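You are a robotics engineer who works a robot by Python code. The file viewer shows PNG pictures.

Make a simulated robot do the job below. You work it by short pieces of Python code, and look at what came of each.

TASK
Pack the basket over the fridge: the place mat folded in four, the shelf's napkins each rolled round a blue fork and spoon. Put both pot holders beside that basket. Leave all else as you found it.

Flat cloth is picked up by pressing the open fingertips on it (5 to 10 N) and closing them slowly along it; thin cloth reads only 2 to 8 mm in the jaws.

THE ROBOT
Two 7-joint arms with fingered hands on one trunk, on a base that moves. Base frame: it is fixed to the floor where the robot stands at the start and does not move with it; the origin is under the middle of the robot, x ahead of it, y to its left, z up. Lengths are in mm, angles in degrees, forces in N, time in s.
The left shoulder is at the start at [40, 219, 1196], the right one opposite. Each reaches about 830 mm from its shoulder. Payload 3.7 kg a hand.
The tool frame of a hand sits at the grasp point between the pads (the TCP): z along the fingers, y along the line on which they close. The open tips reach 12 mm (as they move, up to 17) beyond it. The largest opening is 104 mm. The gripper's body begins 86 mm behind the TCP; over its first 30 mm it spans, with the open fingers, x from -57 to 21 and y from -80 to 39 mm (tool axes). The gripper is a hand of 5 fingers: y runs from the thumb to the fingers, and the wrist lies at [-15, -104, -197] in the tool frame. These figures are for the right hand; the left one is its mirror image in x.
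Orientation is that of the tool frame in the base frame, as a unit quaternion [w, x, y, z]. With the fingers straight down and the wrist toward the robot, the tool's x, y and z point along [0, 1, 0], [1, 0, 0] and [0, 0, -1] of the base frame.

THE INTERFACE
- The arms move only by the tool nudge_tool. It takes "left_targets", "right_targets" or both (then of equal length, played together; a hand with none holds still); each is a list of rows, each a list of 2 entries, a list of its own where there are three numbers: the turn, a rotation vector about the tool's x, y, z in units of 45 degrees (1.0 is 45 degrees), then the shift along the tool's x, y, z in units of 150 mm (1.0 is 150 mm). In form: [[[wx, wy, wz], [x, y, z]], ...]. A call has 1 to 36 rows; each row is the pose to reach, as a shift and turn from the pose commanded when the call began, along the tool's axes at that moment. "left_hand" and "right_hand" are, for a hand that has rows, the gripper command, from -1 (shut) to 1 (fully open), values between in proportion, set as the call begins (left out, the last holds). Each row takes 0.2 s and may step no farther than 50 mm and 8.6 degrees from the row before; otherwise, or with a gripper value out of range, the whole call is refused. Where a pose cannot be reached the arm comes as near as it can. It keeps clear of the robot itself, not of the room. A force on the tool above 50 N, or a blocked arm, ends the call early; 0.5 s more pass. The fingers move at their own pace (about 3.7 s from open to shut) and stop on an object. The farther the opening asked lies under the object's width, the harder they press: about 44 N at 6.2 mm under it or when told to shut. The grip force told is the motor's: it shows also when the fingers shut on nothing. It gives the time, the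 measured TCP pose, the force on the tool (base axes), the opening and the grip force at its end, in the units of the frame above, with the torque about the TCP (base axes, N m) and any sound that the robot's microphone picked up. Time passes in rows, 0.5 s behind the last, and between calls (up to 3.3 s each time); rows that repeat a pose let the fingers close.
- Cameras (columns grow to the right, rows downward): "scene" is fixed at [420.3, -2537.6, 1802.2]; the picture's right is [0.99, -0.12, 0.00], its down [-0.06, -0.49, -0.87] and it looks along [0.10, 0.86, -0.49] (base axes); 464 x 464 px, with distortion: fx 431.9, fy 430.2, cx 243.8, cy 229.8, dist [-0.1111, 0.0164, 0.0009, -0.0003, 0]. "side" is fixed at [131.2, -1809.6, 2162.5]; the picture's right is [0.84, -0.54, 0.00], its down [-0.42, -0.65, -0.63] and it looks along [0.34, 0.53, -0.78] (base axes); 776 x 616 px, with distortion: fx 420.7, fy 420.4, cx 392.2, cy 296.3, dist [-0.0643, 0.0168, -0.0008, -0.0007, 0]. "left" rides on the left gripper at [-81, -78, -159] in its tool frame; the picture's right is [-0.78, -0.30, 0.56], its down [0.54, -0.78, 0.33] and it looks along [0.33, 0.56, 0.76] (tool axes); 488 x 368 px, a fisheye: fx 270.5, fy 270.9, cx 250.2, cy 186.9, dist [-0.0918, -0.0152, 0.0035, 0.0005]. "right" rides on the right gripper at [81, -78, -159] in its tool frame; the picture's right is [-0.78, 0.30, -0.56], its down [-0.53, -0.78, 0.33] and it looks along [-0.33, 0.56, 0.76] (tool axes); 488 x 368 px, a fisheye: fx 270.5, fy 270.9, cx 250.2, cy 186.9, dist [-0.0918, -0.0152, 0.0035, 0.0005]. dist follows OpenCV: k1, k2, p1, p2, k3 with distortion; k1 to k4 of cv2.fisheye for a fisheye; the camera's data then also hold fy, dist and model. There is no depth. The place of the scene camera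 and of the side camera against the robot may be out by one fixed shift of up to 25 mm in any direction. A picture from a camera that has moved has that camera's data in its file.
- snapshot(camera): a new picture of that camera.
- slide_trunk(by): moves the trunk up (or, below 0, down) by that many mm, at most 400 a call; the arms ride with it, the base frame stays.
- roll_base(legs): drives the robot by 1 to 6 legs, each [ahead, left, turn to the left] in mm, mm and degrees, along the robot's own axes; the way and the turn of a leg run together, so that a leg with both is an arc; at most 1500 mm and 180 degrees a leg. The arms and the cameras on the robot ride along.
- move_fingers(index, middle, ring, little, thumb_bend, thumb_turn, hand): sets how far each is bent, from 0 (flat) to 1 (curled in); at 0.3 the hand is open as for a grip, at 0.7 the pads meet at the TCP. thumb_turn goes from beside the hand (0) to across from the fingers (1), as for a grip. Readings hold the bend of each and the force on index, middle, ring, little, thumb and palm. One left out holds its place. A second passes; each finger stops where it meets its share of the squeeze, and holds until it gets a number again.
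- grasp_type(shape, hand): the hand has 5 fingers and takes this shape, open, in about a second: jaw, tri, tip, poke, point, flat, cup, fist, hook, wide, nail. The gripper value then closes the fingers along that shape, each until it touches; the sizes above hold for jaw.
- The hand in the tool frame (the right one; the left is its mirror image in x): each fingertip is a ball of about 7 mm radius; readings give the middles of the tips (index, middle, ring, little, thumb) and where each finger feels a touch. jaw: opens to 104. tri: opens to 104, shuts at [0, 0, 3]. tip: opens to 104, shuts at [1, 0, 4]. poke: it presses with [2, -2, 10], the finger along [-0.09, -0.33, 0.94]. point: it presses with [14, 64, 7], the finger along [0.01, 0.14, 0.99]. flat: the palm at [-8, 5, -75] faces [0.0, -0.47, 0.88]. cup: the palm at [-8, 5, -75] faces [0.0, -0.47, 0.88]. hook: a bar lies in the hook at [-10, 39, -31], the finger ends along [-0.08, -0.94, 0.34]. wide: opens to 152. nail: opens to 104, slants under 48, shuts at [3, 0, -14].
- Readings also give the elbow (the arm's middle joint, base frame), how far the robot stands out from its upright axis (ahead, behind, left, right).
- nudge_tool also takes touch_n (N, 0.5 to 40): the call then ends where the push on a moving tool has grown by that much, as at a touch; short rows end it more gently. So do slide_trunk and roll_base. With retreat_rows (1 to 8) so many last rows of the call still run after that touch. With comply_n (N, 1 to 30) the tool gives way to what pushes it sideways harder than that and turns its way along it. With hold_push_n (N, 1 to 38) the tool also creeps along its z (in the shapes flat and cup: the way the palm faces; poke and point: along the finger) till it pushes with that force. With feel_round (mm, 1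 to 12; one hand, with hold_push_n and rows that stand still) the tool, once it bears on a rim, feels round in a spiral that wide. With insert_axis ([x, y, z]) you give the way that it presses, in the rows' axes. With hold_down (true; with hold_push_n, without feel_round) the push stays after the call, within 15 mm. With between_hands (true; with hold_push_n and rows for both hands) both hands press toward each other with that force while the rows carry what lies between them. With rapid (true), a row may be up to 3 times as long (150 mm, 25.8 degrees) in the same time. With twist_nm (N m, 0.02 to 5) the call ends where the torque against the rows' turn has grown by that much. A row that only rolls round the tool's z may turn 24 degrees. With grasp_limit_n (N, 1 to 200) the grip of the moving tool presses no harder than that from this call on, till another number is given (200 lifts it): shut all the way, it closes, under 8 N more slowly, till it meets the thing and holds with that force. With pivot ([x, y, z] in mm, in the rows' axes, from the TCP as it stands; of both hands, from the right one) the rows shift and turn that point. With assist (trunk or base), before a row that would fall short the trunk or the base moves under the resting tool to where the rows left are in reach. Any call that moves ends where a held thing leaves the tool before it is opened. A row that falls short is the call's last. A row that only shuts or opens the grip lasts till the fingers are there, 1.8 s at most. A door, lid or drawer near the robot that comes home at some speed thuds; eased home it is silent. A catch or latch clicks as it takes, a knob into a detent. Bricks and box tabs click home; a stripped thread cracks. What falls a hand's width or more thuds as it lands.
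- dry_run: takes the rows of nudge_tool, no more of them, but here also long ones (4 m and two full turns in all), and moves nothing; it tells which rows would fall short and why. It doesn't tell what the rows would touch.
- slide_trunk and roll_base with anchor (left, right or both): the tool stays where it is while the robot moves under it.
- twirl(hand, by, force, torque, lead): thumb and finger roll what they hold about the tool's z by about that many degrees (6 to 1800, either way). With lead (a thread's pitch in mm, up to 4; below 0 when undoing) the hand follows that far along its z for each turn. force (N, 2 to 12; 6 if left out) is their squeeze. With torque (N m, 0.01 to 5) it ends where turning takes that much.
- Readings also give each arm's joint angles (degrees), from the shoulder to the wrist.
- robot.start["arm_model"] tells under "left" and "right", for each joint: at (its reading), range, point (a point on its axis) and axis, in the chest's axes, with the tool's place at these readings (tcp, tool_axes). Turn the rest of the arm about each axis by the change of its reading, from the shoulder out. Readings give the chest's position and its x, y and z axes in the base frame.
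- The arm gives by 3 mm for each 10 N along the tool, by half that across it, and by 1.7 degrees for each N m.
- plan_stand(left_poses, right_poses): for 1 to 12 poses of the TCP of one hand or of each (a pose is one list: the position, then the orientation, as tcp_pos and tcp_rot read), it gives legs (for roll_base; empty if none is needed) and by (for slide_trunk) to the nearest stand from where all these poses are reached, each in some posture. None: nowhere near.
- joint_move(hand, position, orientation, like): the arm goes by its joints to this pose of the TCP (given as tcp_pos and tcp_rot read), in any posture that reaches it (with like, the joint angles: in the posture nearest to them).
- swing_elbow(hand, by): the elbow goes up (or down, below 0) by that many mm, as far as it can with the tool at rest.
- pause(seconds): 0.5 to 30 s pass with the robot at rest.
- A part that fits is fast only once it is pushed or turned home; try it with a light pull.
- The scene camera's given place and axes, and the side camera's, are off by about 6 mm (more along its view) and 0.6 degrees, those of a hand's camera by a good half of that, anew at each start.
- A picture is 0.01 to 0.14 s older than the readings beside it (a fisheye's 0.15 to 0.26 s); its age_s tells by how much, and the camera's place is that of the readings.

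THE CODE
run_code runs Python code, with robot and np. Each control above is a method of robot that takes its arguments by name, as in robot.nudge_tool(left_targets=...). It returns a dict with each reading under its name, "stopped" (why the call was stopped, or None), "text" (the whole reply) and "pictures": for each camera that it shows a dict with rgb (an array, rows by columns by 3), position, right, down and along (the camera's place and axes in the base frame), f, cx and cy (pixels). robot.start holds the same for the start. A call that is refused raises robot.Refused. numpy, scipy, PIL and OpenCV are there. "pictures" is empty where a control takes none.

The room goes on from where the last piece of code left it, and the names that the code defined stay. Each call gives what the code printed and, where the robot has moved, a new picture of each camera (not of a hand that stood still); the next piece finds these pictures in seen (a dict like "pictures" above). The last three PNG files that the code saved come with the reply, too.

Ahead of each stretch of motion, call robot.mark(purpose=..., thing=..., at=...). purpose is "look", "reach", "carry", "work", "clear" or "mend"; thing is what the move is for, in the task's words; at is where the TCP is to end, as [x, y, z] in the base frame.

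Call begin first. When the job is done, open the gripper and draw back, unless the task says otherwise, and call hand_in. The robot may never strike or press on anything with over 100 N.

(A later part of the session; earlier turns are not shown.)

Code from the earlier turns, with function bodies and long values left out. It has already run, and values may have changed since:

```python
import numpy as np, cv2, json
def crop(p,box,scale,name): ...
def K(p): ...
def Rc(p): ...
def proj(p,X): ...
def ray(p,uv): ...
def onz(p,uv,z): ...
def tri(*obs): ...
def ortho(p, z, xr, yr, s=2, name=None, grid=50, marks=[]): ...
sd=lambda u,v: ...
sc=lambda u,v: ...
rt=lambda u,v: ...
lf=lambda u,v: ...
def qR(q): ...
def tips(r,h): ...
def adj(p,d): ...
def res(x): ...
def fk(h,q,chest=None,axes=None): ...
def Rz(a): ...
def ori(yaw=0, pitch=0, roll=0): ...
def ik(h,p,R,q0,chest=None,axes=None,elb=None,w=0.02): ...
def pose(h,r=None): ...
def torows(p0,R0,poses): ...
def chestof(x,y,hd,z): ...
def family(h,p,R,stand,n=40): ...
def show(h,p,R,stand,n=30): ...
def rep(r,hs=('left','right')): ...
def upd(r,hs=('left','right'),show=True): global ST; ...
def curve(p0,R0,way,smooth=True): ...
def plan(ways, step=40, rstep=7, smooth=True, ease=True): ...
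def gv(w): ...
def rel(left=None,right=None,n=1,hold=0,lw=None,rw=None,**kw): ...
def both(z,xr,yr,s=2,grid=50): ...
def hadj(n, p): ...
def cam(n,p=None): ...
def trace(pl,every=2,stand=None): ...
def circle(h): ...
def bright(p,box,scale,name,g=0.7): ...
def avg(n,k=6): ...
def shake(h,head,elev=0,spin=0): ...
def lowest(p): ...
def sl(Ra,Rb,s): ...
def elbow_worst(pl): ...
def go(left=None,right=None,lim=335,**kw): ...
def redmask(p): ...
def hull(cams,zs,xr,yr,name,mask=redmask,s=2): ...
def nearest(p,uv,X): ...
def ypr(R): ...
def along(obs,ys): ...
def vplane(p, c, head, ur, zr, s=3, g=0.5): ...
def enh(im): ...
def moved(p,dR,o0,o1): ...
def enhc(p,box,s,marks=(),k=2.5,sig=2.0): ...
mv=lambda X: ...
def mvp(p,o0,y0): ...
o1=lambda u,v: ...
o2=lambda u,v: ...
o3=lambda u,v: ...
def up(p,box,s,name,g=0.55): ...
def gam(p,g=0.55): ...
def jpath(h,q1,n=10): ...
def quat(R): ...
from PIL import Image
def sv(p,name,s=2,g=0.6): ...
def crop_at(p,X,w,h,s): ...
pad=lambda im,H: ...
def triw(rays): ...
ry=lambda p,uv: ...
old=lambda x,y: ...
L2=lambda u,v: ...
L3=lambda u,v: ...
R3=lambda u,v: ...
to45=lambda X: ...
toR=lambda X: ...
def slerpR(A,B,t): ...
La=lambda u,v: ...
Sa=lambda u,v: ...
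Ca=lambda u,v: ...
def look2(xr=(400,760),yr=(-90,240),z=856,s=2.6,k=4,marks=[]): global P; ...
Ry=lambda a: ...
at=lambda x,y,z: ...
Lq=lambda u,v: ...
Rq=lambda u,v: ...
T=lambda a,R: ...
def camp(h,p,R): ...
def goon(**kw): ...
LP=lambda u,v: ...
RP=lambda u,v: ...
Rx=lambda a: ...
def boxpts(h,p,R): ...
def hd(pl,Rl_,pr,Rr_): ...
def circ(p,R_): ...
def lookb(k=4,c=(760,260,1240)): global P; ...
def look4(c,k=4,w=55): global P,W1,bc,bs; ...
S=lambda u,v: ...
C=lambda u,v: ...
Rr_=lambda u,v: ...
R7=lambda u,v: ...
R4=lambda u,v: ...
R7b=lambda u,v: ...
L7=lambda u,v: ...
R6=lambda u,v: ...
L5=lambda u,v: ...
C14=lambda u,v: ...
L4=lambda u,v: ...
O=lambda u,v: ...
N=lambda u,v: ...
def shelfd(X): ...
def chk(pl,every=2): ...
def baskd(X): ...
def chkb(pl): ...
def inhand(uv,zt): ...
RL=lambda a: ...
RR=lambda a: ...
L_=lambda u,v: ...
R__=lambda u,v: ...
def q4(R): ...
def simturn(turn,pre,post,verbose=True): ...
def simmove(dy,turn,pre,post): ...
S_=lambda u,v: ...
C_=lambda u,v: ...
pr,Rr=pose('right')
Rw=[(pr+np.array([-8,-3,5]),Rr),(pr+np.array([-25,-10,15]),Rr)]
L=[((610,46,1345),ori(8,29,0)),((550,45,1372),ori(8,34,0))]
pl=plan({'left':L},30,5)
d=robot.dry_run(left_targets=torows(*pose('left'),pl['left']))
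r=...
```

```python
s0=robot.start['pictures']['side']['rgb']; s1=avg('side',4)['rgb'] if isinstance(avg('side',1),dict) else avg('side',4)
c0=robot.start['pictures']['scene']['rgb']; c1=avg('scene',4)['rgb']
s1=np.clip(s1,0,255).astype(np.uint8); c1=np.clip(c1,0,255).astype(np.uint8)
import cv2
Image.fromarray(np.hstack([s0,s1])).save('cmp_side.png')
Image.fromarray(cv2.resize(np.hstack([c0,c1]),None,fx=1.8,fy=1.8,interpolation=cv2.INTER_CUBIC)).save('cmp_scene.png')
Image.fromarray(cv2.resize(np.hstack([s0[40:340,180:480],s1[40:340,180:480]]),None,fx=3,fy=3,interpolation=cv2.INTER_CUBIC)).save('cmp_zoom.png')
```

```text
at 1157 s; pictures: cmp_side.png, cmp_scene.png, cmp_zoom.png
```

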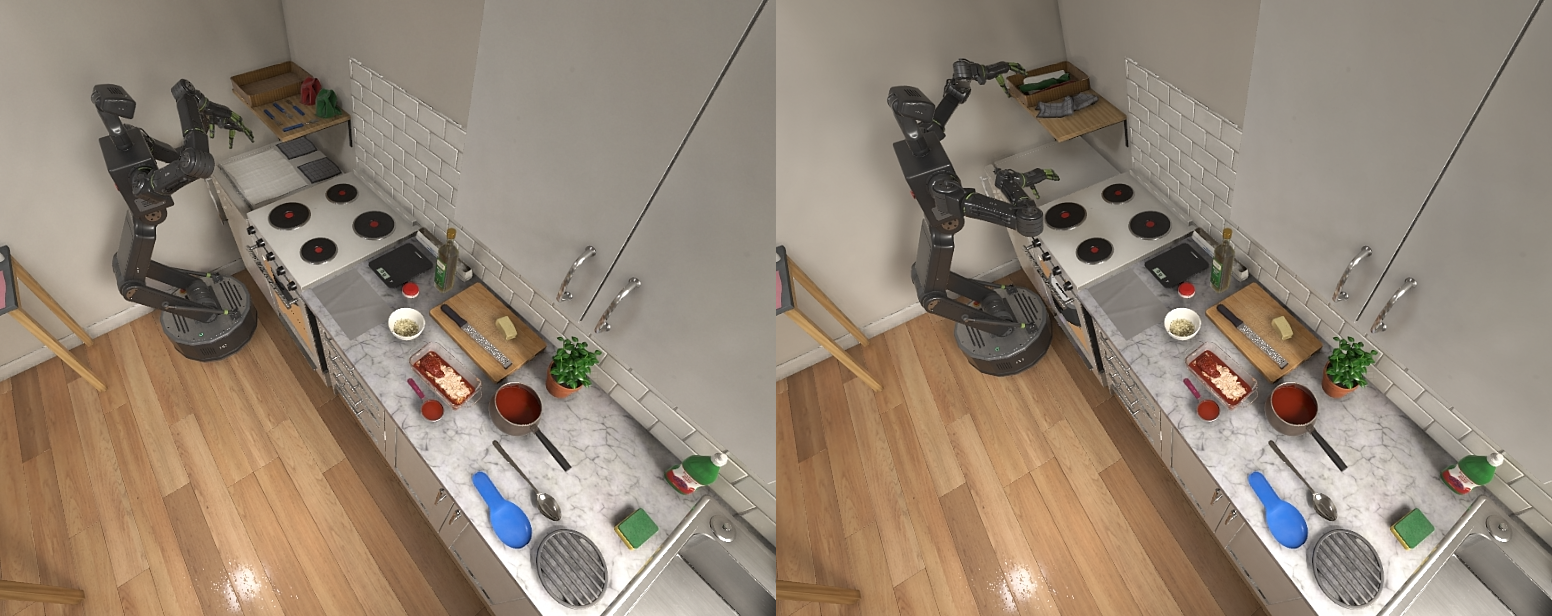

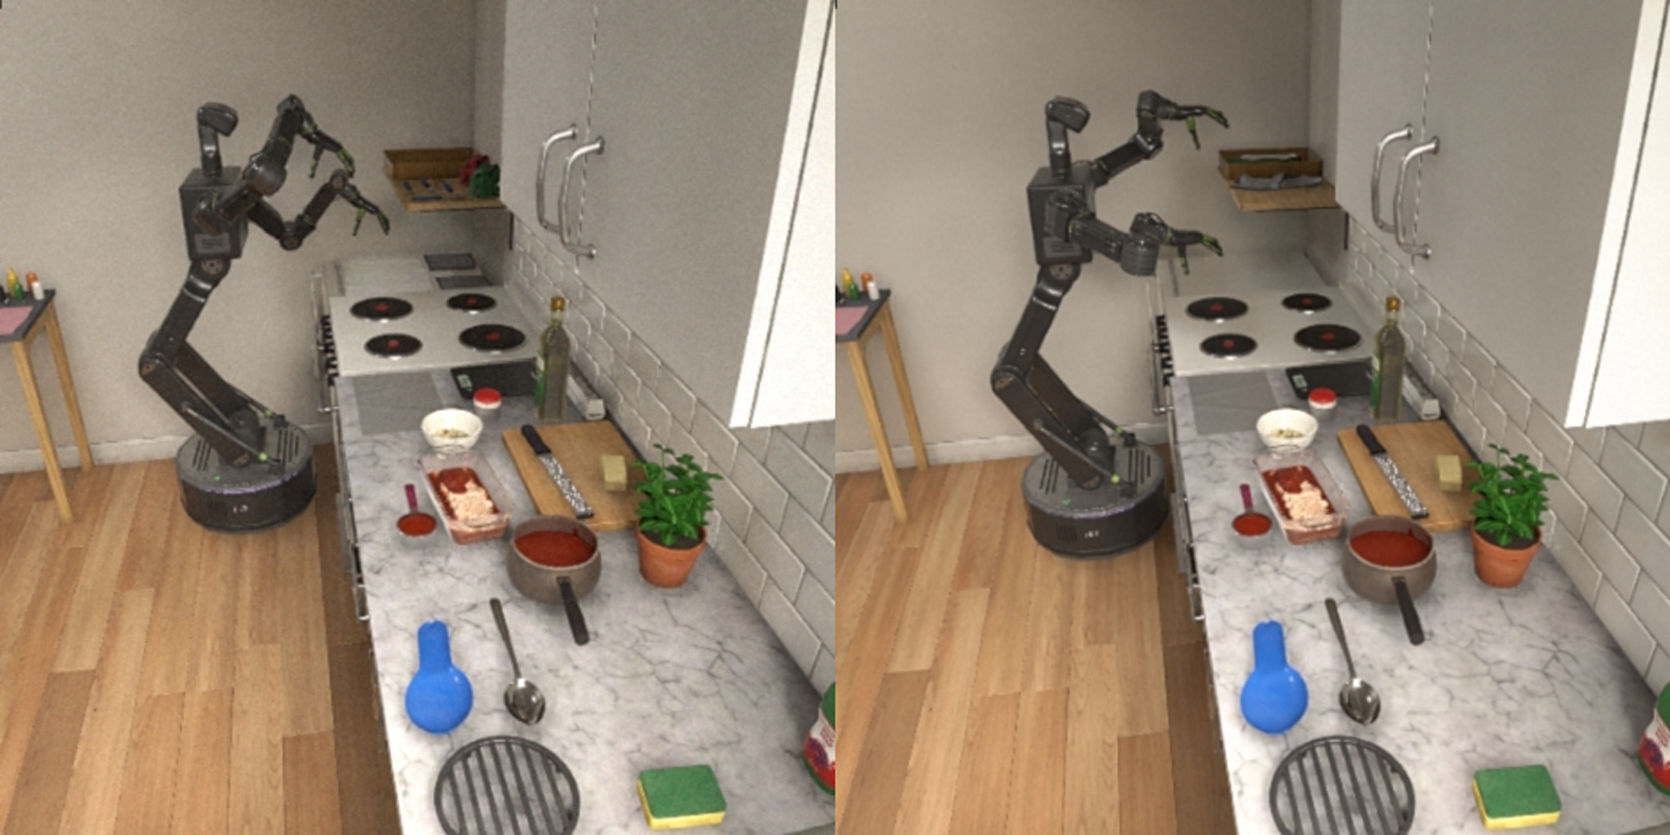

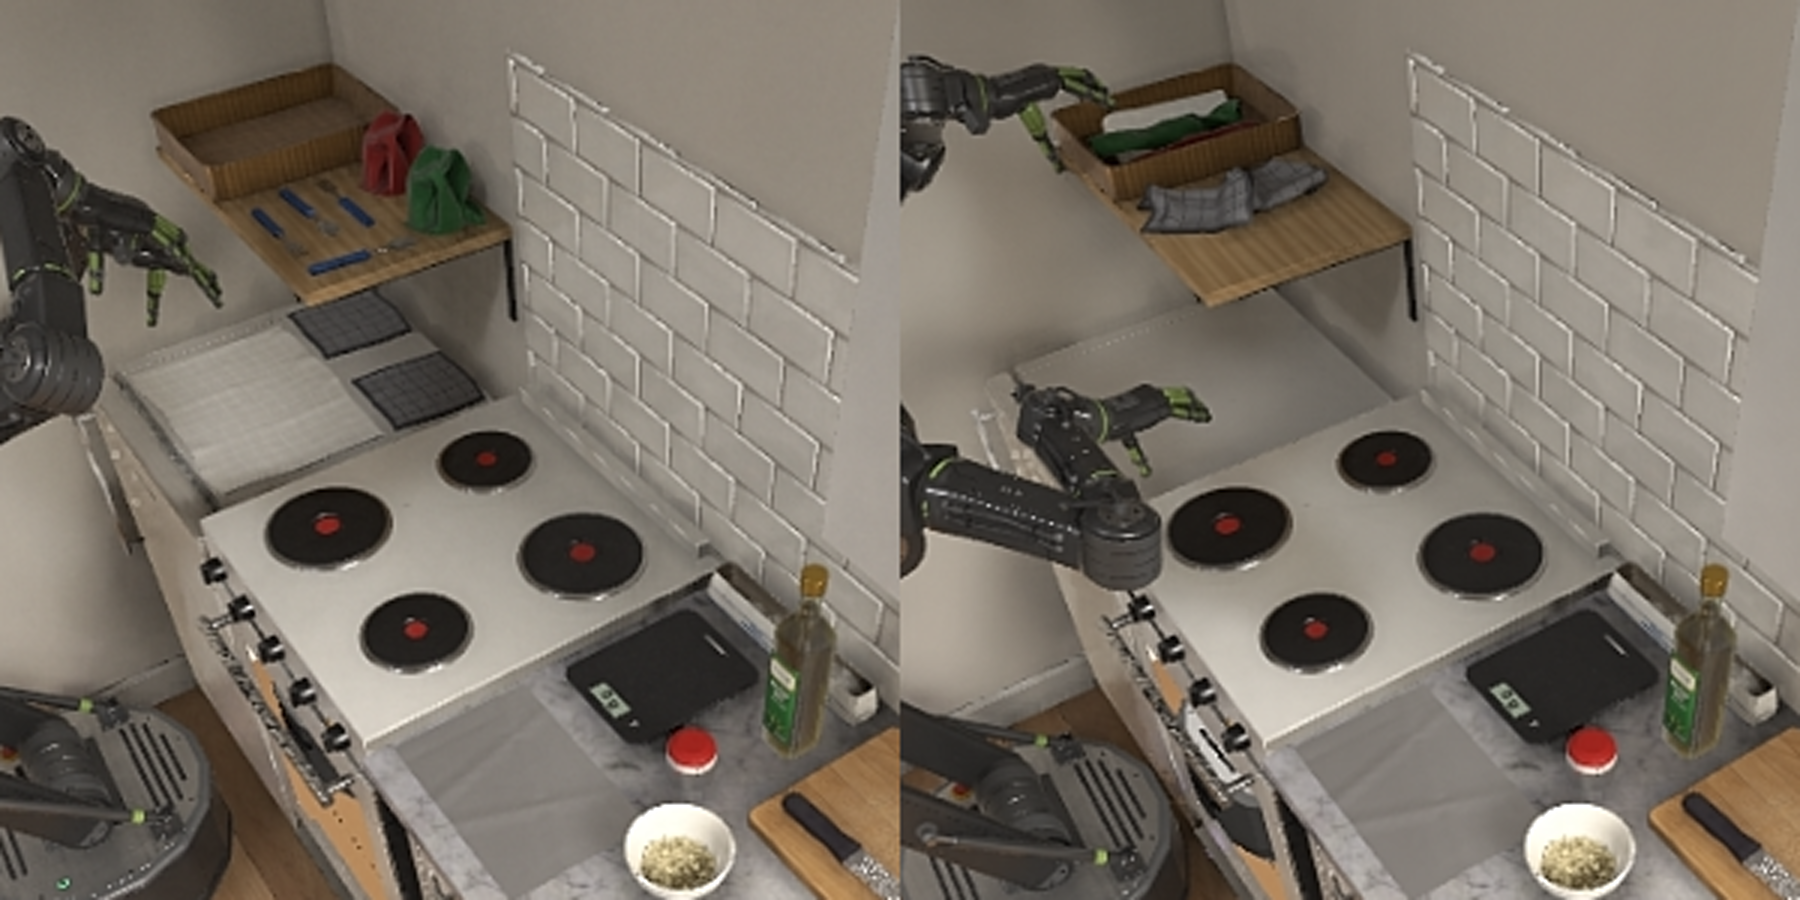

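Request:
hand_in()

```text
Handed in.
```

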